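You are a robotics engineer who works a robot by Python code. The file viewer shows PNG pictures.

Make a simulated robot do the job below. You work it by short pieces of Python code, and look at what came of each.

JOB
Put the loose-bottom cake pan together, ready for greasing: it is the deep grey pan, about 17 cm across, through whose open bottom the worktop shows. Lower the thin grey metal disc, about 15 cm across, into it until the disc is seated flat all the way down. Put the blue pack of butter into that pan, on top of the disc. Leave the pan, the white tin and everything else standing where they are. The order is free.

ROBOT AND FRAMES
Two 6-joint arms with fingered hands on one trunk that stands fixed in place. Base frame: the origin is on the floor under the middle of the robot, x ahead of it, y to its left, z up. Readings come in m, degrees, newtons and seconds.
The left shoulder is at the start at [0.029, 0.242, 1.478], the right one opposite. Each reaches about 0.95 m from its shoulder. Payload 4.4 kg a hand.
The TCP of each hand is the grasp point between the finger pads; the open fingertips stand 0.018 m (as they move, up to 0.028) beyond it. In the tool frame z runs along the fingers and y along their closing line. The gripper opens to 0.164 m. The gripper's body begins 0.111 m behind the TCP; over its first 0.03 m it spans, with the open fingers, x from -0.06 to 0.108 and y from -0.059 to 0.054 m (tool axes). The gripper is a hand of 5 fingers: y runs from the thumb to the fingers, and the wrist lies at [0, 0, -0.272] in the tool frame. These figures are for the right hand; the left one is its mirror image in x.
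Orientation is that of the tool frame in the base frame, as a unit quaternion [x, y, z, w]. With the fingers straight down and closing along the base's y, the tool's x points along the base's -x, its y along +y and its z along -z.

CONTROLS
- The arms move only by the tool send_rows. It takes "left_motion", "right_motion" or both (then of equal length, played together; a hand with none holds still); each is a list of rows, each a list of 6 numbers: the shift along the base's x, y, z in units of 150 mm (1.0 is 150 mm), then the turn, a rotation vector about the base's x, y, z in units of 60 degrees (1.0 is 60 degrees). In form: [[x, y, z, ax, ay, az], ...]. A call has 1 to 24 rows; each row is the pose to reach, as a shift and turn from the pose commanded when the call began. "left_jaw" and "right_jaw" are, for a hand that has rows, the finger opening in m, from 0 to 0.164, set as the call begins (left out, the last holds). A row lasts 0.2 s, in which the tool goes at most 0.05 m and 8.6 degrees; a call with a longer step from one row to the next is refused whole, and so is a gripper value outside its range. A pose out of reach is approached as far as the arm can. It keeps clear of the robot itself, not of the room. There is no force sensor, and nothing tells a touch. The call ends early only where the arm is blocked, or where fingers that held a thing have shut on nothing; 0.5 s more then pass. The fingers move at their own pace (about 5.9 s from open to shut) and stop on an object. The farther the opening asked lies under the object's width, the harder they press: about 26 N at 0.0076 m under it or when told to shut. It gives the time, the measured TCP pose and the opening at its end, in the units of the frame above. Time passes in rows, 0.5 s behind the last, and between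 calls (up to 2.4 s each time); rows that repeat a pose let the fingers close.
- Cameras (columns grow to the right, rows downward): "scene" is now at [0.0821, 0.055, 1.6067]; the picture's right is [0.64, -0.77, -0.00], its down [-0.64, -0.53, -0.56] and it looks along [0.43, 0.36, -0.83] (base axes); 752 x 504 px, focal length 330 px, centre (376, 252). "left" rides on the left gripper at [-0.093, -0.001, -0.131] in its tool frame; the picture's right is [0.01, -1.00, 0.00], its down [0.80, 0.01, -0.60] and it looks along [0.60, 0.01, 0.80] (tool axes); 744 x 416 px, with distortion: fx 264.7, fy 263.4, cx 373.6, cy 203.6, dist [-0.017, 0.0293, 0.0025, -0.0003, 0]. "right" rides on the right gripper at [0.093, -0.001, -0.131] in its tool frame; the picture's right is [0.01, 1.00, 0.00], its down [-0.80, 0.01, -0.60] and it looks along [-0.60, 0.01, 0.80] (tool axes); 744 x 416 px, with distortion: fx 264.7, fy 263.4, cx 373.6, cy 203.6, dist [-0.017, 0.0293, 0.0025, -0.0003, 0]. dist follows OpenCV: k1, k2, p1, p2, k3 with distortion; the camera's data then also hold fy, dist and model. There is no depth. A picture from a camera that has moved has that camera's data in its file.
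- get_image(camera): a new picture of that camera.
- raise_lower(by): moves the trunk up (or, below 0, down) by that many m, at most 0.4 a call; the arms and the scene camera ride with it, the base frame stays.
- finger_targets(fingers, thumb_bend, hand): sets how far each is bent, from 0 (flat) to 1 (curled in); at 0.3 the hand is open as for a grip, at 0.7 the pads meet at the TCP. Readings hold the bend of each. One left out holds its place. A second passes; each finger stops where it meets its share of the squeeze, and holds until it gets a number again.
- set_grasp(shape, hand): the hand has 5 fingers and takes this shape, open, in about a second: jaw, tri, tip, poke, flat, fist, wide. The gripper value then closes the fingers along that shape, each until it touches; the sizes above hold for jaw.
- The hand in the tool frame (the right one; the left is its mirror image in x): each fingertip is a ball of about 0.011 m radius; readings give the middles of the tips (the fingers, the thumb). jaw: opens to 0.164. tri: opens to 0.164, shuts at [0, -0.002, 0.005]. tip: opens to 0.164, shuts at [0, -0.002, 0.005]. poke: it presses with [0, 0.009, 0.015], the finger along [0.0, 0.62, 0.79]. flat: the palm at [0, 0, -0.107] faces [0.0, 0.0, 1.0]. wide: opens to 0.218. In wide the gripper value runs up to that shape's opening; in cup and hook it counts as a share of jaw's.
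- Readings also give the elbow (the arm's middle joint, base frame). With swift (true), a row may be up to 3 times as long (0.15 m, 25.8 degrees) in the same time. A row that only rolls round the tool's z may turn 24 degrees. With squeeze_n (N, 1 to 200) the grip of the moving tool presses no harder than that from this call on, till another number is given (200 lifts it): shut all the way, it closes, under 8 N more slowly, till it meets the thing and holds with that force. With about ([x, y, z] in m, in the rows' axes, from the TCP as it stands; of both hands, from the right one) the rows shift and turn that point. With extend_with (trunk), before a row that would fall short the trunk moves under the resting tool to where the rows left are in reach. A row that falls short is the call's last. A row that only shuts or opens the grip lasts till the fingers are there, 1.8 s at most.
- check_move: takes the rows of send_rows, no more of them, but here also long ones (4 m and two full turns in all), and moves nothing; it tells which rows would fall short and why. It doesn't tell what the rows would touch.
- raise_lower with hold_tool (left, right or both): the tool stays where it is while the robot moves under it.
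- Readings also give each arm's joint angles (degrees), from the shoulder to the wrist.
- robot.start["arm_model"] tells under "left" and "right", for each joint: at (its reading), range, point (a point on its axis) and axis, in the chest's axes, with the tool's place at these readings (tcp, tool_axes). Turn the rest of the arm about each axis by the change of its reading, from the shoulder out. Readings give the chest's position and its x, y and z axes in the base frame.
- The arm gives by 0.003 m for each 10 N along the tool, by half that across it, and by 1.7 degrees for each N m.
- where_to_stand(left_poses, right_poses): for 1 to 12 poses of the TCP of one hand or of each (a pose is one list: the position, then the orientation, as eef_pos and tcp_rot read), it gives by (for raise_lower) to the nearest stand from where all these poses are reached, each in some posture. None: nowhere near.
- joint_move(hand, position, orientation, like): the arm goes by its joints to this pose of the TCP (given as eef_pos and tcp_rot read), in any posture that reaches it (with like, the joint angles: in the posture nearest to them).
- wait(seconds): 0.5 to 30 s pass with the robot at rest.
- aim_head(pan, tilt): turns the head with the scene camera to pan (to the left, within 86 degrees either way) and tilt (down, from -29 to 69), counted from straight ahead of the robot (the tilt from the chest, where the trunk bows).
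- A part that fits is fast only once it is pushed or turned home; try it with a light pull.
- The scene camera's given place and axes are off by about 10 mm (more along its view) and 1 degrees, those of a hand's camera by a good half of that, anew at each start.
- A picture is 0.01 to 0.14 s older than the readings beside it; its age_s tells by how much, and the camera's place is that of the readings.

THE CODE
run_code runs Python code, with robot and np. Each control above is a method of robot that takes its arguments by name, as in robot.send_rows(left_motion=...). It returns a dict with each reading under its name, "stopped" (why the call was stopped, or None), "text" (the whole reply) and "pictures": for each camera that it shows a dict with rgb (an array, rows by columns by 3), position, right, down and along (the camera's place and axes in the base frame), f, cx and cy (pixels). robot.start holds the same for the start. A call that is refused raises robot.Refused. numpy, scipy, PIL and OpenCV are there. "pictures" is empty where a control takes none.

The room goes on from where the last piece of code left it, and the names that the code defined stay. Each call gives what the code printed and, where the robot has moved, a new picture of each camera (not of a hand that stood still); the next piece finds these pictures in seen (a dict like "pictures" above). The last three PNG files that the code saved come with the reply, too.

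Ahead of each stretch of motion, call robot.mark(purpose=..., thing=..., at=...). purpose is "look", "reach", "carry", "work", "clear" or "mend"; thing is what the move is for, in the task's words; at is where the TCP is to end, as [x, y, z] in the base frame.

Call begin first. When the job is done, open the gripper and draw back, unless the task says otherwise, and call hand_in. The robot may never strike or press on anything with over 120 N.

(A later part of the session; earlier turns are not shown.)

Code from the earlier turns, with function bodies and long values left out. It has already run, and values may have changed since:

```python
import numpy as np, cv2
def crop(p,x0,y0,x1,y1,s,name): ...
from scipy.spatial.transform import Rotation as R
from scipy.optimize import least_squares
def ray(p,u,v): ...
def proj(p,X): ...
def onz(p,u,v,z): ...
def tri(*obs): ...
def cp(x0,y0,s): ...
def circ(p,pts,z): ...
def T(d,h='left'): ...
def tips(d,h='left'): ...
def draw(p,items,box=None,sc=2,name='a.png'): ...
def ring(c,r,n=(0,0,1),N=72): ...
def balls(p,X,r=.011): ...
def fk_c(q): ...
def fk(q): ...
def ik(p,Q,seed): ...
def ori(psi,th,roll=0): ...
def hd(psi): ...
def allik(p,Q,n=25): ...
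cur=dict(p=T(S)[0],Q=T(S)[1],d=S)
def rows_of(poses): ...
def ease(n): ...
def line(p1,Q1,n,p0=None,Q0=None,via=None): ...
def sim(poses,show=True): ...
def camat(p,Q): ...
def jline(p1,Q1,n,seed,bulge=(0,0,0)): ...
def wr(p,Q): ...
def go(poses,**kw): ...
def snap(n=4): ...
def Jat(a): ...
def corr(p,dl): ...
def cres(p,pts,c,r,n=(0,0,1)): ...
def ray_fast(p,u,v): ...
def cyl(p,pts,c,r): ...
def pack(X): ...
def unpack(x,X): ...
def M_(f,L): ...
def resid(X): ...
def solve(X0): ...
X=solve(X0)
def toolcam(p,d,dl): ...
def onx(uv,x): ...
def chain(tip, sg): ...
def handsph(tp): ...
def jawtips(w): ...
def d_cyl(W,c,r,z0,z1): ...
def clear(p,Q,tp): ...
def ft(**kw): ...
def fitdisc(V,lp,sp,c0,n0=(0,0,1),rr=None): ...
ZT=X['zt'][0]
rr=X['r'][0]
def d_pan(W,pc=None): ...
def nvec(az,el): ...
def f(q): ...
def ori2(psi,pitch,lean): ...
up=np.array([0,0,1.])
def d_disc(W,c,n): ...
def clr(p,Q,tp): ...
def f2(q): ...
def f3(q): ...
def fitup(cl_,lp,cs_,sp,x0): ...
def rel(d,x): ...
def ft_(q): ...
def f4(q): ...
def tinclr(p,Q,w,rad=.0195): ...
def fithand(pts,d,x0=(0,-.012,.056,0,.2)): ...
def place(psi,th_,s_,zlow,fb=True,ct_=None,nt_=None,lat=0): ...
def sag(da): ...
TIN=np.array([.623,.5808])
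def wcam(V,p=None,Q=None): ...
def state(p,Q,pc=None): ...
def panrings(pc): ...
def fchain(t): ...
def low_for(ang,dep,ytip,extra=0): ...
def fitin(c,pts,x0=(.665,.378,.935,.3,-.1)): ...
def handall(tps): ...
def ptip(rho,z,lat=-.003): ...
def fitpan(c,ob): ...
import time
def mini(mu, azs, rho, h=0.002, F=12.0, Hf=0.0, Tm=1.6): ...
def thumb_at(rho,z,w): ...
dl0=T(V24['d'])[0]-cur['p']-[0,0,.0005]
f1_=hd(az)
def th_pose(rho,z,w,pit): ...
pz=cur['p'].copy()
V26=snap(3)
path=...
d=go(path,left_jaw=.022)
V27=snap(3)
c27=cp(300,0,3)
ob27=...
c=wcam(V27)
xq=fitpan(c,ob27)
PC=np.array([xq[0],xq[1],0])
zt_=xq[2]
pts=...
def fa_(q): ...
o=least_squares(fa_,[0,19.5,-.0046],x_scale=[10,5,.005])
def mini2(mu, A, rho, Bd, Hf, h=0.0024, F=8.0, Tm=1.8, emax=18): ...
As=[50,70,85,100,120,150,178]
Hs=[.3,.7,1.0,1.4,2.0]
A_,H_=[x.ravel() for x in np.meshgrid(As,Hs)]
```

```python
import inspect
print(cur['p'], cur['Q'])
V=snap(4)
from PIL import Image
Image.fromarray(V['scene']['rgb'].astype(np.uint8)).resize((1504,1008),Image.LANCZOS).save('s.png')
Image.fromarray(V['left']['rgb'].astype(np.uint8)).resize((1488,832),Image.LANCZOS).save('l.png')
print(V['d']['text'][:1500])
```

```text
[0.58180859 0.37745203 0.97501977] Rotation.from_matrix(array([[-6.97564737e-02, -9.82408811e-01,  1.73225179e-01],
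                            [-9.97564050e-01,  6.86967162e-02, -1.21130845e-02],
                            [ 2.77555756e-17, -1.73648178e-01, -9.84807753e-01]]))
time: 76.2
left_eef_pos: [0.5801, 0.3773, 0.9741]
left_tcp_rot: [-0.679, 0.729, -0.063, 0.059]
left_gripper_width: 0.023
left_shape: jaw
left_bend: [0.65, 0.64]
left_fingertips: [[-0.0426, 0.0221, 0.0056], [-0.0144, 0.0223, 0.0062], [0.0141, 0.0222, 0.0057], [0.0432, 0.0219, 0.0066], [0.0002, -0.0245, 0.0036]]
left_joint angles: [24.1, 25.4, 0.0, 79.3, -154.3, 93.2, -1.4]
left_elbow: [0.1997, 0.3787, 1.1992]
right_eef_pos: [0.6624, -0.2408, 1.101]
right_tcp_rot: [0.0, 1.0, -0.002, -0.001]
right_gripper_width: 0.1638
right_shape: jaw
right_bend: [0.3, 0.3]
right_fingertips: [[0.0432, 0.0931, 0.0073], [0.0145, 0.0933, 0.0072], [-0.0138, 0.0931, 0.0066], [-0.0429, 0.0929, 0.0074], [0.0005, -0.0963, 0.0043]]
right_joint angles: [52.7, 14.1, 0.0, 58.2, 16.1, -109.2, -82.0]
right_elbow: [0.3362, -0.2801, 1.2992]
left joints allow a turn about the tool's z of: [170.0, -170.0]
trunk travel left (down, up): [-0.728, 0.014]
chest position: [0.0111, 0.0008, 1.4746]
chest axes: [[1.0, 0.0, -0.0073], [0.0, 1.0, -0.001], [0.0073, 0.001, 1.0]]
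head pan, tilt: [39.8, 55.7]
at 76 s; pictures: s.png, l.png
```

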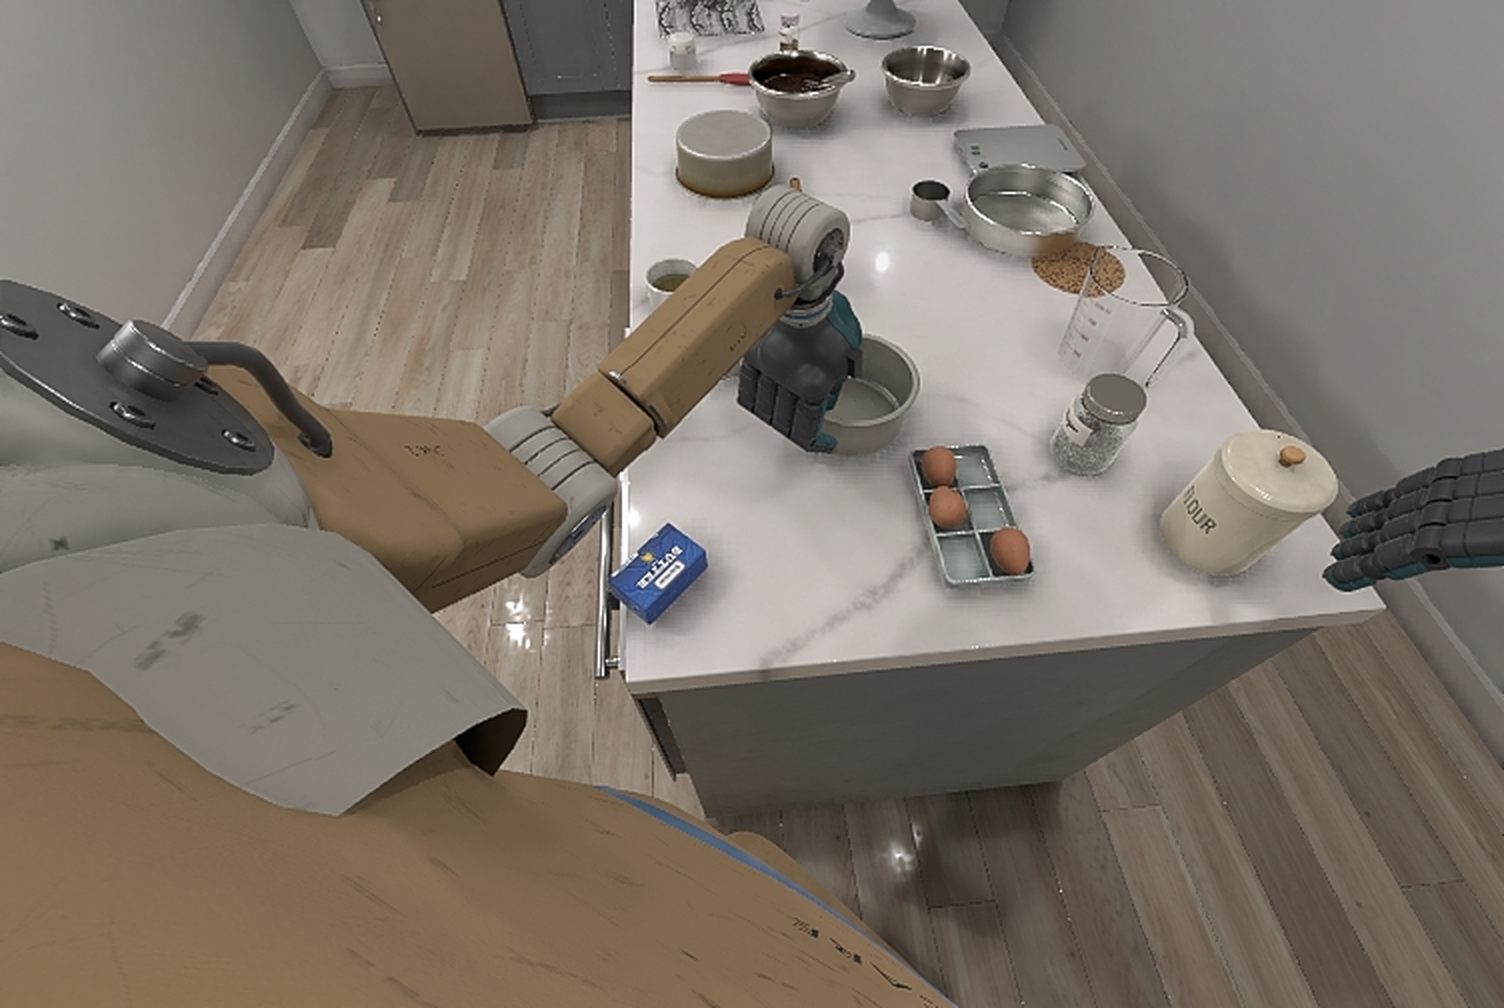

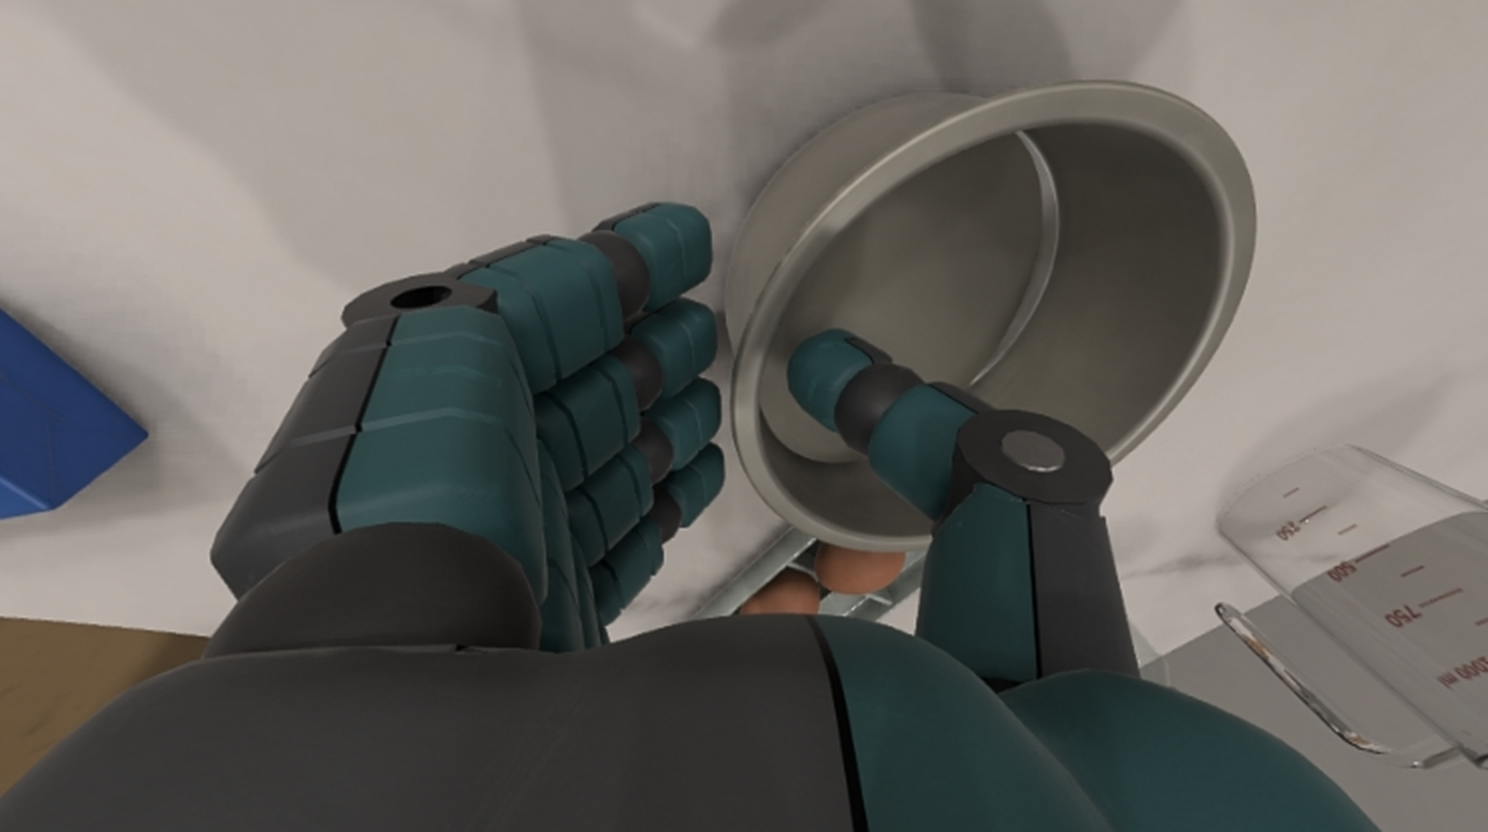

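```python
import time
crop(V['left'],330,110,500,260,7,'c.png')
```

```text
at 76 s; pictures: c.png
```

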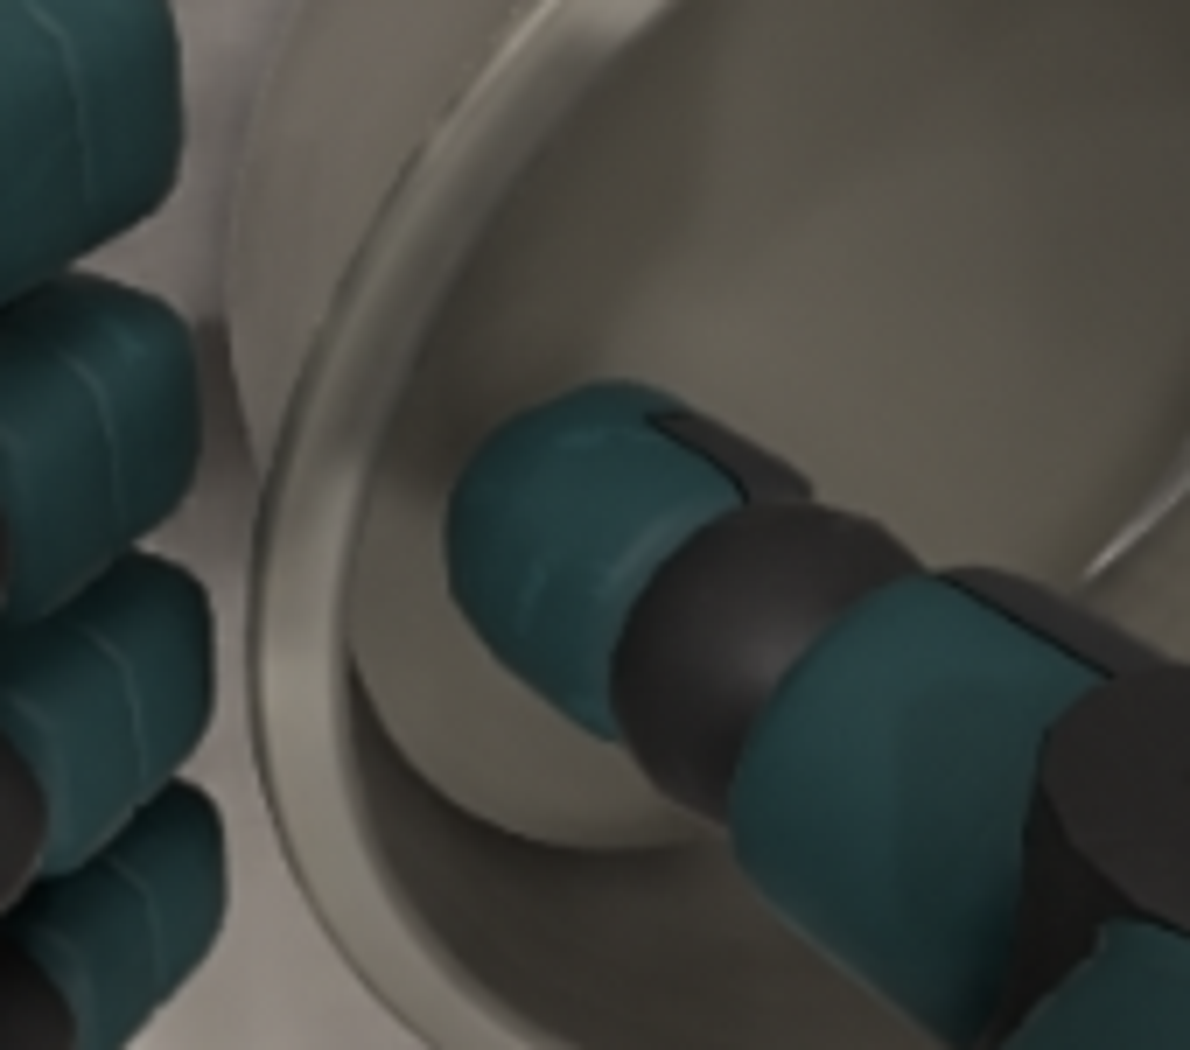

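```python
def ens(B,seed=0):
    g=np.random.default_rng(seed)
    P=dict(N=g.choice([16,20,24,32,48],B),Rw=g.uniform(.074,.076,B),Rh=g.uniform(.064,.066,B),h=g.uniform(.0015,.003,B),t=g.uniform(.001,.0025,B),mu=g.uniform(.25,.5,B),k=np.exp(g.uniform(np.log(4e4),np.log(3e5),B)))
    P['ph']=g.uniform(0,1,B)*2*np.pi/P['N']
    th=np.radians(23);e=np.sin(th)*np.sqrt(P['Rw']**2-.073**2)-.0005
    S=dict(c=np.c_[-e,0*e,.073*np.sin(th)+P['t']/2],M=np.tile(R.from_euler('y',th).as_matrix(),(B,1,1)))
    return P,S
def sub(D,i): return {k:v[i] for k,v in D.items()}
def run_(P,S,steps,load=None):
    c=S['c'].copy();M=S['M'].copy();B=len(c);r=.073;ht=P['t']/2
    jw=np.arange(-12,13);aw=P['ph'][:,None]+(jw+P['N'][:,None]//2)*2*np.pi/P['N'][:,None];okw=np.abs(jw)<=P['N'][:,None]*.4
    uw=np.stack([np.cos(aw),np.sin(aw),0*aw],-1)
    jl=np.arange(-6,6);al=P['ph'][:,None]+jl*2*np.pi/P['N'][:,None];ul=np.stack([np.cos(al),np.sin(al),0*al],-1)
    ee=np.radians(np.linspace(0,90,31));ce,se=np.cos(ee).astype('f4'),np.sin(ee).astype('f4')
    k=P['k'][:,None];m=k*2e-5;I=m*.002;dt=1e-3;v=np.zeros((B,3));w=np.zeros((B,3));sp=np.zeros((B,38,3));z0=None
    if load is not None:
        a=M[:,:,2];az=np.arctan2(a[:,1],a[:,0])+np.pi+np.radians(load['off']);xy=load['rho'][:,None]*np.c_[np.cos(az),np.sin(az)]-c[:,:2]
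        pt=np.c_[xy,(ht-(xy*a[:,:2]).sum(1))/a[:,2]];fl=np.einsum('bji,bj->bi',M,pt);z0=c[:,2]+pt[:,2];er=np.c_[np.cos(az),np.sin(az),0*az];et=np.c_[-np.sin(az),np.cos(az),0*az]
    for it in range(steps):
        a=M[:,:,2]
        na=(ul*a[:,None]).sum(-1).astype('f4')[...,None]*ce-a[:,2].astype('f4')[:,None,None]*se
        pl=((ul*c[:,None]).sum(-1)-P['Rh'][:,None]).astype('f4')[...,None]*ce-(c[:,2]-P['h']).astype('f4')[:,None,None]*se+np.float32(r)*np.sqrt(np.maximum(1-na*na,0))+ht.astype('f4')[:,None,None]*np.abs(na)
        ie=pl.argmin(-1);U=np.concatenate([uw,ul*ce[ie][...,None]-up*se[ie][...,None],np.tile(-up,(B,1,1))],1)
        off=np.c_[np.where(okw,P['Rw'][:,None],9),P['Rh'][:,None]*ce[ie]-P['h'][:,None]*se[ie],np.zeros(B)]
        ua=(U*a[:,None]).sum(-1);rad=U-ua[...,None]*a[:,None];rad/=np.linalg.norm(rad,axis=-1,keepdims=True)+1e-9
        ar=r*rad+(ht[:,None]*np.sign(ua))[...,None]*a[:,None];pen=np.maximum(((ar+c[:,None])*U).sum(-1)-off,0)
        vp=v[:,None]+np.cross(w[:,None],ar);fn=np.maximum(k*(pen+5e-4*(vp*U).sum(-1)*(pen>0)),0)
        sp+=vp*dt;sp-=U*(sp*U).sum(-1,keepdims=True);sp*=np.minimum(1,P['mu'][:,None]*fn/(np.linalg.norm(sp,axis=-1)*k+1e-12))[...,None]
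        f=-U*fn[...,None]-k[...,None]*sp;Fo=f.sum(1);Fo[:,2]-=.55;To=np.cross(ar,f).sum(1)
        if load is not None:
            s=it/steps;F,H,L=load['f'](s);aa=np.einsum('bij,bj->bi',M,fl);g=np.clip(1-2500*(z0-c[:,2]-aa[:,2])/np.maximum(F,1),0,1)
            ff=(er*H[:,None]+et*L[:,None]-up*F[:,None])*g[:,None];Fo+=ff;To+=np.cross(aa,ff)
        v+=dt*(Fo/m-12*v);w+=dt*(To/I-12*w);c=c+v*dt;M=R.from_rotvec(w*dt).as_matrix()@M
    a=M[:,:,2];tl=np.degrees(np.arccos(np.clip(a[:,2],-1,1)))
    return dict(c=c,M=M,tilt=tl,az=np.degrees(np.arctan2(a[:,1],a[:,0])),low=c[:,2]-r*np.sin(np.radians(tl))-ht*a[:,2])
t0=time.time();P0,S0=ens(240);one=np.ones(240)
S1=run_(P0,S0,1200,dict(rho=.03*one,off=0*one,f=lambda s:(one*(30 if s<.6 else 0)*min(1,s*4),0*one,0*one)))
print(time.time()-t0,np.histogram(S1['tilt'],np.arange(10,24))[0])
S2=run_(P0,S1,1000,dict(rho=.055*one,off=0*one,f=lambda s:(one*40*min(1,s*4)*(s<.7),one*11*min(1,s*4)*(s<.7),0*one)))
kp=np.where((S2['low']<P0['h']*.8)&(S2['tilt']>17.5)&(S2['tilt']<20.7))[0];print(len(kp),time.time()-t0,np.unique(P0['N'][kp],return_counts=True),P0['Rw'][kp].mean())
```

```text
3.475139856338501 [ 0  0  0  0  1 15 30 76 54 45 16  3  0]
131 6.314784526824951 (array([16, 20, 24, 32, 48]), array([26, 23, 26, 25, 31])) 0.07478656421001599
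at 76 s; pictures: none, as the robot has not moved
```

```python
Pk,Sk=sub(P0,kp),sub(S2,kp);o_=np.ones(len(kp));t0=time.time()
def trial(rho,off,F,Hf,Lf=0,wig=0,n=1500):
    def f(s):
        g=min(1,s*5)*(s<.85);return o_*F*g,o_*F*Hf*g,o_*F*g*(Lf+wig*np.sin(s*4*np.pi))
    S=run_(Pk,Sk,n,dict(rho=rho*o_,off=off*o_,f=f));ok=(S['low']>Pk['h']*.8)|(S['tilt']<13)
    print(rho,off,F,Hf,Lf,wig,'->',ok.mean().round(2),'prec',np.median(np.abs(S['az']-Sk['az'])[~ok]).round(1) if (~ok).any() else '');return ok
for rho in (.058,.062,.066):
    for F,Hf in ((30,.27),(20,1.),(15,1.5),(12,2.)): trial(rho,0,F,Hf)
print(time.time()-t0)
```

```text
0.058 0 30 0.27 0 0 -> 0.0 prec 0.1
0.058 0 20 1.0 0 0 -> 0.01 prec 0.1
0.058 0 15 1.5 0 0 -> 0.01 prec 0.1
0.058 0 12 2.0 0 0 -> 0.02 prec 0.0
0.062 0 30 0.27 0 0 -> 0.0 prec 0.1
0.062 0 20 1.0 0 0 -> 0.01 prec 0.1
0.062 0 15 1.5 0 0 -> 0.01 prec 0.1
0.062 0 12 2.0 0 0 -> 0.02 prec 0.1
0.066 0 30 0.27 0 0 -> 0.0 prec 0.1
0.066 0 20 1.0 0 0 -> 0.04 prec 0.1
0.066 0 15 1.5 0 0 -> 0.03 prec 0.1
0.066 0 12 2.0 0 0 -> 0.02 prec 0.1
28.650789260864258
at 76 s; pictures: none, as the robot has not moved
```

```python
for off in (6,15,30):
    trial(.065,off,12,1.7); trial(.065,off,30,.27)
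for Lf in (.5,1.):
    trial(.065,0,15,1.,Lf); trial(.065,-10,15,1.,Lf)
trial(.065,0,30,0,0,.27); trial(.065,0,15,1.3,0,.6); trial(.071,0,30,.27)
```

```text
0.065 6 12 1.7 0 0 -> 0.02 prec 0.1
0.065 6 30 0.27 0 0 -> 0.0 prec 0.1
0.065 15 12 1.7 0 0 -> 0.02 prec 0.1
0.065 15 30 0.27 0 0 -> 0.01 prec 0.2
0.065 30 12 1.7 0 0 -> 0.02 prec 0.1
0.065 30 30 0.27 0 0 -> 0.05 prec 0.4
0.065 0 15 1.0 0.5 0 -> 0.02 prec 0.1
0.065 -10 15 1.0 0.5 0 -> 0.02 prec 0.1
0.065 0 15 1.0 1.0 0 -> 0.01 prec 0.1
0.065 -10 15 1.0 1.0 0 -> 0.02 prec 0.1
0.065 0 30 0 0 0.27 -> 0.0 prec 0.1
0.065 0 15 1.3 0 0.6 -> 0.02 prec 0.1
0.071 0 30 0.27 0 0 -> 0.02 prec 0.1
at 76 s; pictures: none, as the robot has not moved
```

```python
src=inspect.getsource(run_).replace('def run_','def run2').replace("jw=np.arange(-12,13)","jw=np.arange(32)").replace("okw=np.abs(jw)<=P['N'][:,None]*.4","okw=jw<P['N'][:,None]").replace("jl=np.arange(-6,6)","jl=np.arange(32)").replace("(B,38,3)","(B,65,3)").replace("P['Rh'][:,None]*ce[ie]-P['h'][:,None]*se[ie]","np.where(okw,P['Rh'][:,None]*ce[ie]-P['h'][:,None]*se[ie],9)")
src=src.replace("aa=np.einsum('bij,bj->bi',M,fl);g=np.clip(1-2500*(z0-c[:,2]-aa[:,2])/np.maximum(F,1),0,1)",
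 "az=np.arctan2(a[:,1],a[:,0])+np.pi+np.radians(load['off']);er=np.c_[np.cos(az),np.sin(az),0*az];et=np.c_[-np.sin(az),np.cos(az),0*az];xy=load['rho'][:,None]*er[:,:2]-c[:,:2];aa=np.c_[xy,(ht-(xy*a[:,:2]).sum(1))/a[:,2]];g=np.clip(1+(v+np.cross(w,aa))[:,2]/.08,0,2)")
exec(src)
k2=np.where(Pk['N']<=32)[0][:60];P2,S2_=sub(Pk,k2),sub(Sk,k2);o2=np.ones(len(k2));t0=time.time()
def trial2(rho,off,F,Hf,Lf=0,n=2000):
    def f(s):
        g=min(1,s*10);return o2*F*g,o2*F*Hf*g,o2*F*g*Lf
    S=run2(P2,S2_,n,dict(rho=rho*o2,off=off*o2,f=f));ok=(S['low']>P2['h']*.8)|(S['tilt']<13)
    print(rho,off,F,Hf,Lf,'->',ok.mean().round(2),{int(N):round(float(ok[P2['N']==N].mean()),2) for N in (16,20,24,32)},'prec',np.percentile(np.abs(S['az']-S2_['az'])[~ok],[25,50,75]).round(0) if (~ok).any() else '');return ok
for off in (35,45,55,70,90): trial2(.064,off,20,.2)
print(time.time()-t0)
```

```text
0.064 35 20 0.2 0 -> 0.02 {16: 0.0, 20: 0.06, 24: 0.0, 32: 0.0} prec [0. 0. 1.]
0.064 45 20 0.2 0 -> 0.07 {16: 0.0, 20: 0.12, 24: 0.15, 32: 0.0} prec [0. 0. 1.]
0.064 55 20 0.2 0 -> 0.15 {16: 0.0, 20: 0.25, 24: 0.31, 32: 0.06} prec [0. 0. 1.]
0.064 70 20 0.2 0 -> 0.37 {16: 0.23, 20: 0.44, 24: 0.46, 32: 0.33} prec [0. 0. 1.]
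0.064 90 20 0.2 0 -> 0.4 {16: 0.46, 20: 0.44, 24: 0.46, 32: 0.28} prec [ 0.  0. 37.]
16.145535469055176
at 76 s; pictures: none, as the robot has not moved
```

```python
t0=time.time();RES={}
for off in (80,100,115,130):
    for Hf,Lf in ((.25,0),(0,.25),(0,-.25),(-.25,0)): RES[off,Hf,Lf]=trial2(.063,off,20,Hf,Lf)
print(time.time()-t0)
an=np.any(list(RES.values()),0);print(an.mean());
for k_ in ('mu','Rw','h','t','k'): print(k_,P2[k_][an].mean(),P2[k_][~an].mean())
print(np.sort(P2['mu'][an]).round(2),np.sort(P2['mu'][~an]).round(2))
```

```text
0.063 80 20 0.25 0 -> 0.53 {16: 0.54, 20: 0.56, 24: 0.46, 32: 0.56} prec [0. 0. 0.]
0.063 80 20 0 0.25 -> 0.47 {16: 0.46, 20: 0.44, 24: 0.54, 32: 0.44} prec [0. 0. 0.]
0.063 80 20 0 -0.25 -> 0.4 {16: 0.46, 20: 0.44, 24: 0.54, 32: 0.22} prec [0. 0. 8.]
0.063 80 20 -0.25 0 -> 0.35 {16: 0.38, 20: 0.38, 24: 0.38, 32: 0.28} prec [0. 0. 1.]
0.063 100 20 0.25 0 -> 0.47 {16: 0.62, 20: 0.5, 24: 0.54, 32: 0.28} prec [ 0.  3. 36.]
0.063 100 20 0 0.25 -> 0.3 {16: 0.38, 20: 0.38, 24: 0.31, 32: 0.17} prec [ 0.  9. 54.]
0.063 100 20 0 -0.25 -> 0.17 {16: 0.15, 20: 0.25, 24: 0.23, 32: 0.06} prec [ 0. 18. 36.]
0.063 100 20 -0.25 0 -> 0.0 {16: 0.0, 20: 0.0, 24: 0.0, 32: 0.0} prec [ 0. 21. 42.]
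0.063 115 20 0.25 0 -> 0.4 {16: 0.54, 20: 0.44, 24: 0.38, 32: 0.28} prec [ 0. 28. 47.]
0.063 115 20 0 0.25 -> 0.07 {16: 0.15, 20: 0.06, 24: 0.08, 32: 0.0} prec [ 1. 14. 46.]
0.063 115 20 0 -0.25 -> 0.02 {16: 0.0, 20: 0.06, 24: 0.0, 32: 0.0} prec [ 9. 39. 77.]
0.063 115 20 -0.25 0 -> 0.0 {16: 0.0, 20: 0.0, 24: 0.0, 32: 0.0} prec [ 7. 29. 62.]
0.063 130 20 0.25 0 -> 0.4 {16: 0.62, 20: 0.5, 24: 0.38, 32: 0.17} prec [ 0. 27. 86.]
0.063 130 20 0 0.25 -> 0.0 {16: 0.0, 20: 0.0, 24: 0.0, 32: 0.0} prec [ 0. 29. 70.]
0.063 130 20 0 -0.25 -> 0.02 {16: 0.0, 20: 0.06, 24: 0.0, 32: 0.0} prec [ 15.  59. 128.]
0.063 130 20 -0.25 0 -> 0.0 {16: 0.0, 20: 0.0, 24: 0.0, 32: 0.0} prec [ 16.  70. 131.]
47.16330552101135
0.6666666666666666
mu 0.3650992705283793 0.4044856099102838
Rw 0.07499907560272527 0.07441856176072073
h 0.0022769512303408663 0.0023840781053959402
t 0.0017491956162100925 0.0017481640280445601
k 140309.09425996168 164974.4882816526
[0.26 0.26 0.27 0.27 0.28 0.28 0.28 0.29 0.29 0.29 0.29 0.31 0.32 0.32
 0.33 0.33 0.33 0.33 0.34 0.35 0.36 0.37 0.37 0.39 0.4  0.4  0.41 0.42
 0.42 0.42 0.43 0.45 0.46 0.46 0.46 0.47 0.47 0.48 0.48 0.48] [0.29 0.33 0.33 0.34 0.34 0.35 0.37 0.37 0.38 0.39 0.44 0.44 0.45 0.46
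 0.46 0.46 0.46 0.47 0.47 0.49]
at 76 s; pictures: none, as the robot has not moved
```

```python
def run3(P,S,steps,path,hold=False,muf=1.,kf=(1500,1500,2500),log=False):
    # disc + pan free to slide on the worktop + a compliant ball that follows path(s) -> (B,3)
    c=S['c'].copy();M=S['M'].copy();B=len(c);r=.073;ht=P['t']/2
    j=np.arange(32);aw=P['ph'][:,None]+j*2*np.pi/P['N'][:,None];okw=j<P['N'][:,None];ul=np.stack([np.cos(aw),np.sin(aw),0*aw],-1)
    ee=np.radians(np.linspace(0,90,31));ce,se=np.cos(ee).astype('f4'),np.sin(ee).astype('f4')
    k=P['k'][:,None];m=k*2e-5;I=m*.002;dt=1e-3;v=np.zeros((B,3));w=np.zeros((B,3));sp=np.zeros((B,65,3))
    fp=path(0.).copy();fv=0*fp;fs=0*fp;pan=0*fp;kf=np.array(kf,float);rb=.0125;Fm=np.zeros(B);H=[]
    for it in range(steps):
        a=M[:,:,2]
        na=(ul*a[:,None]).sum(-1).astype('f4')[...,None]*ce-a[:,2].astype('f4')[:,None,None]*se
        pl=((ul*c[:,None]).sum(-1)-P['Rh'][:,None]).astype('f4')[...,None]*ce-(c[:,2]-P['h']).astype('f4')[:,None,None]*se+np.float32(r)*np.sqrt(np.maximum(1-na*na,0))+ht.astype('f4')[:,None,None]*np.abs(na)
        ie=pl.argmin(-1);U=np.concatenate([ul,ul*ce[ie][...,None]-up*se[ie][...,None],np.tile(-up,(B,1,1))],1)
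        off=np.c_[np.where(okw,P['Rw'][:,None],9),np.where(okw,P['Rh'][:,None]*ce[ie]-P['h'][:,None]*se[ie],9),np.zeros(B)]
        ua=(U*a[:,None]).sum(-1);rad=U-ua[...,None]*a[:,None];rad/=np.linalg.norm(rad,axis=-1,keepdims=True)+1e-9
        ar=r*rad+(ht[:,None]*np.clip(ua*50,-1,1))[...,None]*a[:,None];pen=np.maximum(((ar+c[:,None])*U).sum(-1)-off,0)
        vp=v[:,None]+np.cross(w[:,None],ar);fn=np.maximum(k*(pen+5e-4*(vp*U).sum(-1)*(pen>0)),0)
        sp+=vp*dt;sp-=U*(sp*U).sum(-1,keepdims=True);sp*=np.minimum(1,P['mu'][:,None]*fn/(np.linalg.norm(sp,axis=-1)*k+1e-12))[...,None]
        f=-U*fn[...,None]-k[...,None]*sp;Fo=f.sum(1);Fo[:,2]-=.55;To=np.cross(ar,f).sum(1)
        dn=((fp-c)*a).sum(1);aa=fp-c-a*(dn-ht)[:,None];nf=np.maximum(2e4*(rb+ht-dn),0)
        fs+=(fv-v-np.cross(w,aa))*dt;fs-=a*(fs*a).sum(1)[:,None];fs*=np.minimum(1,muf*nf/(np.linalg.norm(fs,axis=1)*2e4+1e-12))[:,None]
        ff=-a*nf[:,None]+2e4*fs;Fo+=ff;To+=np.cross(aa,ff)
        rf=np.hypot(fp[:,0],fp[:,1]);fw=np.c_[fp[:,:2],0*rf]*(2e4*np.maximum(rf+rb-P['Rw'],0)/rf)[:,None]
        Fh=kf*(path(it/steps)-pan-fp);Fm=np.maximum(Fm,np.linalg.norm(Fh,axis=1))
        if not hold:
            hh=np.hypot(Fh[:,0],Fh[:,1]);ex=np.maximum(hh-.27*(2+np.maximum(-ff[:,2],0)),0);pan[:,:2]+=Fh[:,:2]*(ex/(hh+1e-9)/1500*.3)[:,None]
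        fv+=dt*((Fh-ff-fw)/.05-60*fv);fp=fp+fv*dt
        v+=dt*(Fo/m-12*v);w+=dt*(To/I-12*w);c=c+v*dt;M=R.from_rotvec(w*dt).as_matrix()@M
        if it%(steps//20)==0: H.append(np.c_[np.degrees(np.arccos(np.clip(a[:,2],-1,1))),np.degrees(np.arctan2(a[:,1],a[:,0])),-ff[:,2],np.linalg.norm(pan,axis=1)*1e3])
    a=M[:,:,2];tl=np.degrees(np.arccos(np.clip(a[:,2],-1,1)))
    return dict(c=c,M=M,tilt=tl,az=np.degrees(np.arctan2(a[:,1],a[:,0])),low=c[:,2]-r*np.sin(np.radians(tl))-ht*a[:,2],Fm=Fm,pan=pan,H=np.stack(H,1))
def mkpath(P,S,keys):
    # keys: (s, offset from the high point, rho, depth under first touch)
    K=np.array(keys,float);a=S['M'][:,:,2];a0=np.arctan2(a[:,1],a[:,0])+np.pi
    def path(s):
        o,rho,dz=[np.interp(s,K[:,0],K[:,i]) for i in (1,2,3)];az=a0+np.radians(o);e=np.c_[np.cos(az),np.sin(az)]
        z=S['c'][:,2]+(.0125+P['t']/2-((min(rho,.062)*e-S['c'][:,:2])*a[:,:2]).sum(1))/a[:,2]
        return np.c_[rho*e,z-dz]
    return path
def trial3(keys,n=3000,**kw):
    S=run3(P2,S2_,n,mkpath(P2,S2_,keys),**kw);ok=S['tilt']<S2_['tilt']-2.5
    print(keys[1:-1],kw,'->',ok.mean().round(2),'Fmax',np.percentile(S['Fm'],[50,90]).round(0),'pan',np.median(np.linalg.norm(S['pan'],axis=1)).round(4),'prec',np.percentile(np.abs(S['az']-S2_['az'])[~ok],[25,50,75]).round(0) if (~ok).any() else '');S['ok']=ok;return S
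t0=time.time()
for off in (70,85,100):
    trial3([(0,off,.058,-.001),(.7,off,.070,.014),(.8,off,.066,-.004)])
    trial3([(0,off,.054,-.001),(.7,off,.070,.008),(.8,off,.058,-.004)],hold=True)
print(time.time()-t0)
```

```text
[(0.7, 70, 0.07, 0.014)] {} -> 0.33 Fmax [29. 31.] pan 0.0078 prec [0. 1. 2.]
[(0.7, 70, 0.07, 0.008)] {'hold': True} -> 0.15 Fmax [24. 25.] pan 0.0 prec [0. 0. 0.]
[(0.7, 85, 0.07, 0.014)] {} -> 0.43 Fmax [21. 32.] pan 0.0077 prec [ 0.  2. 43.]
[(0.7, 85, 0.07, 0.008)] {'hold': True} -> 0.25 Fmax [23. 24.] pan 0.0 prec [ 0.  0. 24.]
[(0.7, 100, 0.07, 0.014)] {} -> 0.6 Fmax [17. 32.] pan 0.0086 prec [33. 46. 54.]
[(0.7, 100, 0.07, 0.008)] {'hold': True} -> 0.38 Fmax [20. 23.] pan 0.0 prec [ 0.  0. 28.]
27.20306634902954
at 76 s; pictures: none, as the robot has not moved
```

```python
np.set_printoptions(linewidth=200,suppress=True)
S=trial3([(0,100,.058,-.001),(.7,100,.070,.014),(.8,100,.066,-.004)])
print(S['tilt'].round(0),(S['low']/P2['h']).round(1))
for i in np.where(S['ok'])[0][:4]: print(S['H'][i].T.round(0)[:3])
t0=time.time()
for off,dz in ((90,.022),(100,.02),(100,.008),(112,.012),(112,.017),(125,.012),(140,.008)):
    trial3([(0,off,.058,-.001),(.7,off,.070,dz),(.8,off,.066,-.004)])
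print(time.time()-t0)
```

```text
[(0.7, 100, 0.07, 0.014)] {} -> 0.6 Fmax [17. 32.] pan 0.0086 prec [33. 46. 54.]
[18.  4.  1.  0.  7.  2.  1.  8.  1.  2. 10.  1.  2. 21. 20.  3.  1. 11. 18. 21.  8.  8. 20. 19. 11. 17.  0. 20. 13. 19. 21. 18. 13. 19. 11. 20. 19. 10.  1. 20. 12. 19. 12.  9.  0. 21. 20. 13. 20.
  8.  2.  2.  7. 18.  7.  9. 20. 10. 20. 19.] [ 0.1  1.   1.   1.   1.   5.   1.   1.   1.4  1.2  1.   1.   2.   0.   0.1  1.   1.   1.   0.1  0.   1.   1.   0.1 -0.   1.   1.   1.   0.2  1.   0.1 -0.   0.2  1.  -0.   1.   0.3  0.1  1.   1.
  0.   1.   0.1  1.   1.   1.3  0.  -0.   1.  -0.   1.   1.   2.9  3.7  0.2  1.   1.   0.1  1.   0.   0. ]
[[ 18.  18.  18.  18.  18.  18.  18.  19.  21.  19.  15.  12.   9.   6.   3.   0.   1.   1.   1.   2.]
 [  1.   1.   1.   1.   0.   0.  -0. -12. -57. -66. -68. -69. -66. -58. -51. -50.  82.  83.  83. -94.]
 [ -0.   0.   3.   5.   7.  10.  12.  10.   0.   0.   0.   0.   0.  -0.  -0.  -0.   0.  -0.  -0.   0.]]
[[  19.   19.   19.   19.   19.   19.   19.   19.   19.   20.   20.   20.   21.   22.   17.   12.    8.    5.    2.    2.]
 [   1.    1.    1.    1.    1.    1.    1.    1.    1.    0.   -0.   -1.  -20.  -88.  -85.  -78.  -79.  -84.  -89. -150.]
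 [  -0.    0.    3.    5.    8.   10.   12.   15.   17.   19.   21.   23.   16.    3.    2.   -0.   -0.   -0.   -0.   -0.]]
[[ 20.  20.  20.  20.  20.  20.  20.  20.  21.  21.  19.  17.  14.  13.  11.   9.   7.   5.   3.   1.]
 [ -1.  -1.  -1.  -1.  -1.  -1.  -1.  -2. -38. -54. -57. -57. -56. -55. -55. -55. -54. -54. -54. -53.]
 [ -0.   0.   3.   5.   8.  10.  12.  14.   0.   0.   0.   0.   0.   0.  -0.  -0.  -0.  -0.  -0.   0.]]
[[  19.   19.   19.   19.   19.   19.   19.   19.   19.   20.   23.   21.   17.   12.    9.    5.    1.    5.    3.    4.]
 [  -2.   -2.   -2.   -2.   -3.   -3.   -3.   -3.   -3.   -5.  -66.  -85.  -89.  -90.  -83.  -83.  -88.   73.   73. -106.]
 [  -0.    0.    3.    5.    8.   10.   12.   14.   17.   17.    0.    0.    0.    0.   -0.   -0.   -0.    0.    0.    0.]]
[(0.7, 90, 0.07, 0.022)] {} -> 0.5 Fmax [19. 46.] pan 0.0096 prec [20. 63. 74.]
[(0.7, 100, 0.07, 0.02)] {} -> 0.57 Fmax [19. 32.] pan 0.0108 prec [56. 60. 65.]
[(0.7, 100, 0.07, 0.008)] {} -> 0.35 Fmax [16. 19.] pan 0.0075 prec [ 0.  0. 24.]
[(0.7, 112, 0.07, 0.012)] {} -> 0.57 Fmax [16. 28.] pan 0.0085 prec [10. 46. 51.]
[(0.7, 112, 0.07, 0.017)] {} -> 0.63 Fmax [20. 29.] pan 0.0101 prec [48. 52. 56.]
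[(0.7, 125, 0.07, 0.012)] {} -> 0.42 Fmax [18. 28.] pan 0.01 prec [26. 37. 41.]
[(0.7, 140, 0.07, 0.008)] {} -> 0.0 Fmax [20. 20.] pan 0.0074 prec [ 0.  1. 18.]
32.79597234725952
at 76 s; pictures: none, as the robot has not moved
```

```python
src=inspect.getsource(run3).replace('def run3','def run4').replace("k=P['k'][:,None];m=k*2e-5;I=m*.002;dt=1e-3","k=np.minimum(P['k'][:,None],8e4);m=.054;I=m*.0016;dt=2e-4").replace("pen+5e-4*","pen+1.2e-4*").replace("/.05-60*fv","/.3-300*fv").replace("Fo/m-12*v","Fo/m-3*v").replace("To/I-12*w","To/I-3*w")
exec(src)
k2=np.where(Pk['N']<=32)[0][:40];P2,S2_=sub(Pk,k2),sub(Sk,k2)
def trial4(keys,n=7000,**kw):
    S=run4(P2,S2_,n,mkpath(P2,S2_,keys),**kw);ok=S['tilt']<12
    print(keys[1:-1],kw,'->',ok.mean().round(2),'Fmax',np.percentile(S['Fm'],[50,90]).round(0),'pan',np.median(np.linalg.norm(S['pan'],axis=1)).round(4),'prec',np.percentile(np.abs(S['az']-S2_['az'])[~ok],[25,50,75]).round(0) if (~ok).any() else '');S['ok']=ok;return S
import os;print(os.cpu_count())
t0=time.time()
for off,dz in ((75,.02),(90,.022),(105,.018)):
    S=trial4([(0,off,.058,-.001),(.6,off,.072,dz),(.8,off,.068,-.004)])
print(time.time()-t0)
```

```text
2
[(0.6, 75, 0.072, 0.02)] {} -> 0.3 Fmax [20. 42.] pan 0.0094 prec [  3.  64. 106.]
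[(0.6, 90, 0.072, 0.022)] {} -> 0.4 Fmax [17. 35.] pan 0.008 prec [65. 85. 91.]
[(0.6, 105, 0.072, 0.018)] {} -> 0.48 Fmax [16. 26.] pan 0.0075 prec [62. 71. 80.]
23.76992630958557
at 76 s; pictures: none, as the robot has not moved
```

```python
t0=time.time()
for off,r0,r1,dz in ((90,.05,.085,.022),(105,.05,.085,.020),(120,.05,.085,.016),(135,.05,.085,.012),(105,.04,.085,.020),(105,.061,.066,.020)):
    S=trial4([(0,off,r0,-.001),(.6,off,r1,dz),(.8,off,.06,-.004)],hold=True)
for off,r0,r1,dz in ((105,.045,.075,.02),(120,.05,.075,.016)):
    S=trial4([(0,off,r0,-.001),(.6,off,r1,dz),(.8,off,r1-.003,-.004)])
print(time.time()-t0)
```

```text
[(0.6, 90, 0.085, 0.022)] {'hold': True} -> 0.38 Fmax [33. 39.] pan 0.0 prec [ 83.  87. 100.]
[(0.6, 105, 0.085, 0.02)] {'hold': True} -> 0.25 Fmax [35. 37.] pan 0.0 prec [64. 74. 80.]
[(0.6, 120, 0.085, 0.016)] {'hold': True} -> 0.32 Fmax [36. 38.] pan 0.0 prec [51. 59. 64.]
[(0.6, 135, 0.085, 0.012)] {'hold': True} -> 0.1 Fmax [37. 41.] pan 0.0 prec [ 5. 25. 43.]
[(0.6, 105, 0.085, 0.02)] {'hold': True} -> 0.25 Fmax [35. 41.] pan 0.0 prec [69. 75. 79.]
[(0.6, 105, 0.066, 0.02)] {'hold': True} -> 0.22 Fmax [18. 26.] pan 0.0 prec [63. 71. 76.]
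[(0.6, 105, 0.075, 0.02)] {} -> 0.28 Fmax [38. 48.] pan 0.0266 prec [ 7. 23. 48.]
[(0.6, 120, 0.075, 0.016)] {} -> 0.2 Fmax [28. 39.] pan 0.0225 prec [24. 30. 39.]
58.1101758480072
at 76 s; pictures: none, as the robot has not moved
```

```python
k2=np.where((Pk['N']<=32)&(Pk['Rw']<.0753))[0][:60];PA,SA=sub(Pk,k2),sub(Sk,k2);print(len(k2));t0=time.time()
for off,r0,r1,dz,n in ((100,.057,.068,.019,7000),(100,.057,.068,.019,3000),(85,.057,.068,.022,5000)):
    P2,S2_=PA,SA
    for rep in range(4):
        S=trial4([(0,off,r0,-.001),(.55,off,r1,dz),(.75,off,r1-.003,-.03)],n=n);b=~S['ok']
        if not b.any(): break
        P2,S2_=sub(P2,b),sub(S,b)
    print('left',b.sum(),time.time()-t0)
```

```text
60
[(0.55, 100, 0.068, 0.019)] {} -> 0.3 Fmax [16. 28.] pan 0.0064 prec [60. 77. 83.]
[(0.55, 100, 0.068, 0.019)] {} -> 0.14 Fmax [16. 23.] pan 0.0054 prec [62. 77. 81.]
[(0.55, 100, 0.068, 0.019)] {} -> 0.08 Fmax [16. 20.] pan 0.0053 prec [ 67. 279. 281.]
[(0.55, 100, 0.068, 0.019)] {} -> 0.0 Fmax [16. 23.] pan 0.0053 prec [77. 80. 85.]
left 33 31.234493017196655
[(0.55, 100, 0.068, 0.019)] {} -> 0.42 Fmax [35. 36.] pan 0.0076 prec [48. 60. 83.]
[(0.55, 100, 0.068, 0.019)] {} -> 0.2 Fmax [36. 36.] pan 0.0072 prec [47. 60. 82.]
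[(0.55, 100, 0.068, 0.019)] {} -> 0.11 Fmax [36. 36.] pan 0.0078 prec [ 50.  64. 258.]
[(0.55, 100, 0.068, 0.019)] {} -> 0.04 Fmax [36. 36.] pan 0.0069 prec [ 45.  80. 169.]
left 24 42.13658928871155
[(0.55, 85, 0.068, 0.022)] {} -> 0.3 Fmax [23. 47.] pan 0.0076 prec [ 7. 67. 92.]
[(0.55, 85, 0.068, 0.022)] {} -> 0.14 Fmax [24. 50.] pan 0.008 prec [  1.  64. 102.]
[(0.55, 85, 0.068, 0.022)] {} -> 0.08 Fmax [24. 50.] pan 0.0084 prec [  0.  89. 261.]
[(0.55, 85, 0.068, 0.022)] {} -> 0.09 Fmax [24. 50.] pan 0.0084 prec [ 0. 62. 95.]
left 30 64.26604127883911
at 76 s; pictures: none, as the robot has not moved
```

```python
P2,S2_=PA,SA;t0=time.time();OK={}
def mkpath(P,S,keys):
    K=np.array(keys,float);a=S['M'][:,:,2];a0=np.arctan2(a[:,1],a[:,0])+np.pi
    az=a0+np.radians(K[0,1]);e=np.c_[np.cos(az),np.sin(az)];z=S['c'][:,2]+(.0125+P['t']/2-((K[0,2]*e-S['c'][:,:2])*a[:,:2]).sum(1))/a[:,2]
    def path(s):
        o,rho,dz=[np.interp(s,K[:,0],K[:,i]) for i in (1,2,3)];az=a0+np.radians(o)
        return np.c_[rho*np.cos(az),rho*np.sin(az),z-dz]
    return path
for nm,keys,n in (('sweep',[(0,105,.059,-.001),(.2,105,.061,.004),(.8,20,.061,.002),(.9,20,.06,-.04)],9000),
                  ('toHigh',[(0,105,.058,-.001),(.55,90,.068,.017),(.75,90,.065,-.03)],4000),
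                  ('toLow',[(0,90,.058,-.001),(.55,105,.068,.02),(.75,105,.065,-.03)],4000),
                  ('tap90',[(0,90,.058,-.02),(.4,90,.064,.02),(.7,90,.062,-.03)],2500),
                  ('tap105',[(0,105,.058,-.02),(.4,105,.064,.017),(.7,105,.062,-.03)],2500),
                  ('tap120',[(0,120,.058,-.02),(.4,120,.064,.013),(.7,120,.062,-.03)],2500),
                  ('wall100',[(0,100,.061,-.001),(.55,100,.071,.019),(.75,100,.068,-.03)],3500),
                  ('wall90',[(0,90,.061,-.001),(.55,90,.071,.021),(.75,90,.068,-.03)],3500),
                  ('sh100',[(0,100,.058,-.001),(.55,100,.064,.009),(.75,100,.062,-.03)],3500)):
    OK[nm]=trial4(keys,n=n)['ok']
an=np.any(list(OK.values()),0);print(an.mean(),time.time()-t0);sc_=np.mean(list(OK.values()),0)
for k_ in ('mu','Rw','Rh','h','t','k','N'): print(k_,np.corrcoef(P2[k_],sc_)[0,1].round(2))
```

```text
[(0.2, 105, 0.061, 0.004), (0.8, 20, 0.061, 0.002)] {} -> 0.03 Fmax [21. 21.] pan 0.0809 prec [ 0.  1. 13.]
[(0.55, 90, 0.068, 0.017)] {} -> 0.42 Fmax [26. 26.] pan 0.0157 prec [51. 60. 79.]
[(0.55, 105, 0.068, 0.02)] {} -> 0.23 Fmax [28. 43.] pan 0.0164 prec [36. 58. 67.]
[(0.4, 90, 0.064, 0.02)] {} -> 0.28 Fmax [30. 42.] pan 0.0041 prec [ 6. 58. 70.]
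[(0.4, 105, 0.064, 0.017)] {} -> 0.47 Fmax [28. 33.] pan 0.0042 prec [49. 57. 75.]
[(0.4, 120, 0.064, 0.013)] {} -> 0.55 Fmax [25. 28.] pan 0.0042 prec [40. 48. 63.]
[(0.55, 100, 0.071, 0.019)] {} -> 0.33 Fmax [31. 31.] pan 0.0071 prec [58. 64. 80.]
[(0.55, 90, 0.071, 0.021)] {} -> 0.4 Fmax [32. 33.] pan 0.0071 prec [62. 75. 99.]
[(0.55, 100, 0.064, 0.009)] {} -> 0.4 Fmax [25. 25.] pan 0.0041 prec [14. 28. 39.]
0.8 49.83646082878113
mu 0.28
Rw 0.47
Rh -0.21
h 0.08
t -0.01
k 0.04
N -0.42
at 76 s; pictures: none, as the robot has not moved
```

```python
print(dl0,zt_,ZT,PC,TIN);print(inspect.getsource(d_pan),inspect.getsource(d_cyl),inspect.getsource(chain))
Wj=.03
def thp(az,rho,z,Q,w=Wj): return np.r_[PC[:2],0]+rho*hd(az)+[0,0,ZT+z]-Q.apply([0,-.0143-w/2,.003]),Q
for ps,ln in ((78,-16),(78,-20),(70,-22)):
    Qs=ori2(ps,72,ln);print(Qs.as_matrix().round(2))
    p,_=thp(66,.064,.019,Qs);print(p,p-.272*Qs.apply([0,0,1]),ik(p,Qs,np.array(cur['d']['left_joint angles'])))
```

```text
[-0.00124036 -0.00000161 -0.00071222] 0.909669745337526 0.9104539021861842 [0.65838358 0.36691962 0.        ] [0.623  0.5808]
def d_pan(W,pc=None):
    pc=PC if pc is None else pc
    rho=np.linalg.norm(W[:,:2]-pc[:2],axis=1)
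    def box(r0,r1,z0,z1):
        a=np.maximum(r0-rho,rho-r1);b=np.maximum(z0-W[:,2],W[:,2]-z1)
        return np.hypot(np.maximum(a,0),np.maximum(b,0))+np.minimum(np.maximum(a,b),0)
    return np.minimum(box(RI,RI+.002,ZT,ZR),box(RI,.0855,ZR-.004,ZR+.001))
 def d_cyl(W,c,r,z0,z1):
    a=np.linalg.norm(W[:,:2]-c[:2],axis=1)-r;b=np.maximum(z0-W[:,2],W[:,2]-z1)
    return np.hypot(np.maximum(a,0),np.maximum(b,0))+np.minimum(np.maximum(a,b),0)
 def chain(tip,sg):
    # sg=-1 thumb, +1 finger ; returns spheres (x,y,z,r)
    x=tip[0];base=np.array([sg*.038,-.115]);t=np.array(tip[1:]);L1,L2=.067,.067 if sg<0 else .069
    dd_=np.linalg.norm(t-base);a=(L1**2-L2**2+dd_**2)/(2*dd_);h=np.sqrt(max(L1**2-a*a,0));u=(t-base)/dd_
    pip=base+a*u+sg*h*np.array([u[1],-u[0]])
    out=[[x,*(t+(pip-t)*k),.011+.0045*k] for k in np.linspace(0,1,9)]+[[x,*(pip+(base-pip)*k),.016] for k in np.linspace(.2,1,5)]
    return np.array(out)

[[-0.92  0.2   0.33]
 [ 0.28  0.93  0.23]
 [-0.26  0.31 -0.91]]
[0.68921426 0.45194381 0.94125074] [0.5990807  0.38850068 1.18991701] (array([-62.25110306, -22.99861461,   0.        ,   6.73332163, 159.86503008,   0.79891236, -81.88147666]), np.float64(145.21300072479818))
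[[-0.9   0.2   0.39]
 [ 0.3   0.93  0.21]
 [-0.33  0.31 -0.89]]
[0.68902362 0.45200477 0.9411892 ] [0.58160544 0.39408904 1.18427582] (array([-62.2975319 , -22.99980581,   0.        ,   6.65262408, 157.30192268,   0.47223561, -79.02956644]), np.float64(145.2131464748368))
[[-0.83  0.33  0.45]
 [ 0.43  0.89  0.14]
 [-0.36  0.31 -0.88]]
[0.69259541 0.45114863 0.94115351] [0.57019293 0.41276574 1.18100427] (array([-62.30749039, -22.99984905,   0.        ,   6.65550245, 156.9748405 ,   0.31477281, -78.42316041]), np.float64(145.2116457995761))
at 76 s; pictures: none, as the robot has not moved
```

```python
Qs=ori2(78,72,-17);Q0_=cur['Q'];rv=(Qs*Q0_.inv()).as_rotvec();print(np.degrees(rv))
tp=cur['p']+Q0_.apply([0,-.0143-.011,.003]);dv=tp-PC;a0=np.degrees(np.arctan2(dv[1],dv[0]))%360;print(a0,np.hypot(*dv[:2]),tp[2]-ZT)
n=13;ts=np.cumsum([.8]+[1]*(n-2)+[.8]);ts/=ts[-1]
PS=[thp(a0+(66-a0)*t,np.interp(t,[0,.7,1],[.053,.056,.058]),np.interp(t,[0,.2,.6,1],[.069,.072,.068,.056]),R.from_rotvec(rv*t)*Q0_) for t in ts]
PS+=[thp(66,.064,.020,Qs),thp(66,.066,.019,Qs),thp(66,.059,.05,Qs),thp(66,.058,.075,Qs)]
sim(PS)
Hs=handall(jawtips(Wj))
for p,Q in PS:
    W=p+Q.apply(Hs[:,:3]);dp=d_pan(W)-Hs[:,3];print('fing',dp[:72].min().round(4),'thumb',dp[73:].min().round(4),'top',(W[:72,2]-Hs[:72,3]-ZT).min().round(4),'tin',(d_cyl(W,TIN,.042,ZT,1.04)-Hs[:,3]).min().round(3))
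```

```text
[ 36.83847172   3.45378868 -96.23737127]
170.2932551976458 0.05194401589477154 0.0660047401408641
[0.578 0.387 0.979] [-62. -23.   0.   7. 157.   0. -49.] 145.293 step 0.011 6.5
[0.582 0.398 0.98 ] [-62. -23.   0.   7. 157.   0. -48.] 145.2836 step 0.012 8.2
[0.587 0.409 0.982] [-63. -23.   0.   7. 157.   0. -48.] 145.2738 step 0.012 8.2
[0.593 0.419 0.982] [-63. -23.   0.   7. 157.   0. -48.] 145.2644 step 0.012 8.2
[0.601 0.428 0.982] [-63. -23.   0.   7. 157.   0. -48.] 145.2547 step 0.012 8.2
[0.61  0.435 0.982] [-63. -23.   0.   7. 157.   0. -48.] 145.2449 step 0.012 8.2
[0.62  0.442 0.983] [-63. -23.   0.   7. 157.   1. -48.] 145.2352 step 0.012 8.2
[0.63  0.446 0.983] [-63. -23.   0.   7. 157.   0. -48.] 145.2262 step 0.012 8.2
[0.642 0.45  0.982] [-62. -23.   0.   7. 157.   0. -50.] 145.2183 step 0.012 8.2
[0.654 0.451 0.981] [-63. -23.   0.   7. 157.   0. -51.] 145.2112 step 0.012 8.2
[0.665 0.451 0.98 ] [-63. -23.   0.   7. 158.   0. -51.] 145.2049 step 0.012 8.2
[0.677 0.449 0.979] [-63. -23.   0.   7. 157.   0. -53.] 145.1997 step 0.012 8.2
[0.687 0.446 0.978] [-62. -23.   0.   7. 157.   0. -58.] 145.1964 step 0.01 6.5
[0.689 0.452 0.942] [-62. -23.   0.   7. 157.   0. -59.] 145.2125 step 0.036 0.0
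[0.69  0.454 0.941] [-63. -23.   0.   7. 156.   0. -61.] 145.2116 step 0.002 0.0
[0.687 0.447 0.972] [-63. -23.   0.   9.  56.  -8. -59.] 145.1968 step 0.032 0.0
[0.687 0.446 0.997] [-63. -23.   0.   9.  53.  -8. -56.] 145.1831 step 0.025 0.0
left hand would fall short: row 9, 10, 11, 12, 13, 14, 15, 16, 17 (row 9: joint 4 at its end (1 is at the shoulder); short by 0.008 m and 6.0 degrees; another posture of the arm reaches the last pose; with extend_with the robot looks for a place from which the rows are in reach)
left fingertips at the last pose, as now bent (base frame): [[0.732, 0.455, 1.011], [0.705, 0.464, 1.003], [0.679, 0.472, 0.995], [0.653, 0.48, 0.987], [0.682, 0.423, 0.987]]
fing 0.0137 thumb 0.0109 top 0.0427 tin 0.104
fing 0.0132 thumb 0.0108 top 0.0427 tin 0.088
fing 0.013 thumb 0.0107 top 0.0428 tin 0.073
fing 0.0134 thumb 0.0105 top 0.0418 tin 0.059
fing 0.0136 thumb 0.0104 top 0.0414 tin 0.042
fing 0.0137 thumb 0.0103 top 0.0415 tin 0.027
fing 0.0138 thumb 0.0103 top 0.0421 tin 0.017
fing 0.0138 thumb 0.0102 top 0.0428 tin 0.015
fing 0.0141 thumb 0.0102 top 0.0426 tin 0.021
fing 0.0144 thumb 0.0099 top 0.0428 tin 0.023
fing 0.0145 thumb 0.0097 top 0.0434 tin 0.022
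fing 0.0145 thumb 0.0094 top 0.0442 tin 0.018
fing 0.0143 thumb 0.0091 top 0.045 tin 0.02
fing 0.0239 thumb 0.0031 top 0.009 tin 0.015
fing 0.026 thumb 0.0011 top 0.008 tin 0.013
fing 0.0157 thumb 0.0081 top 0.039 tin 0.019
fing 0.0151 thumb 0.0093 top 0.064 tin 0.023
at 76 s; pictures: scene
```

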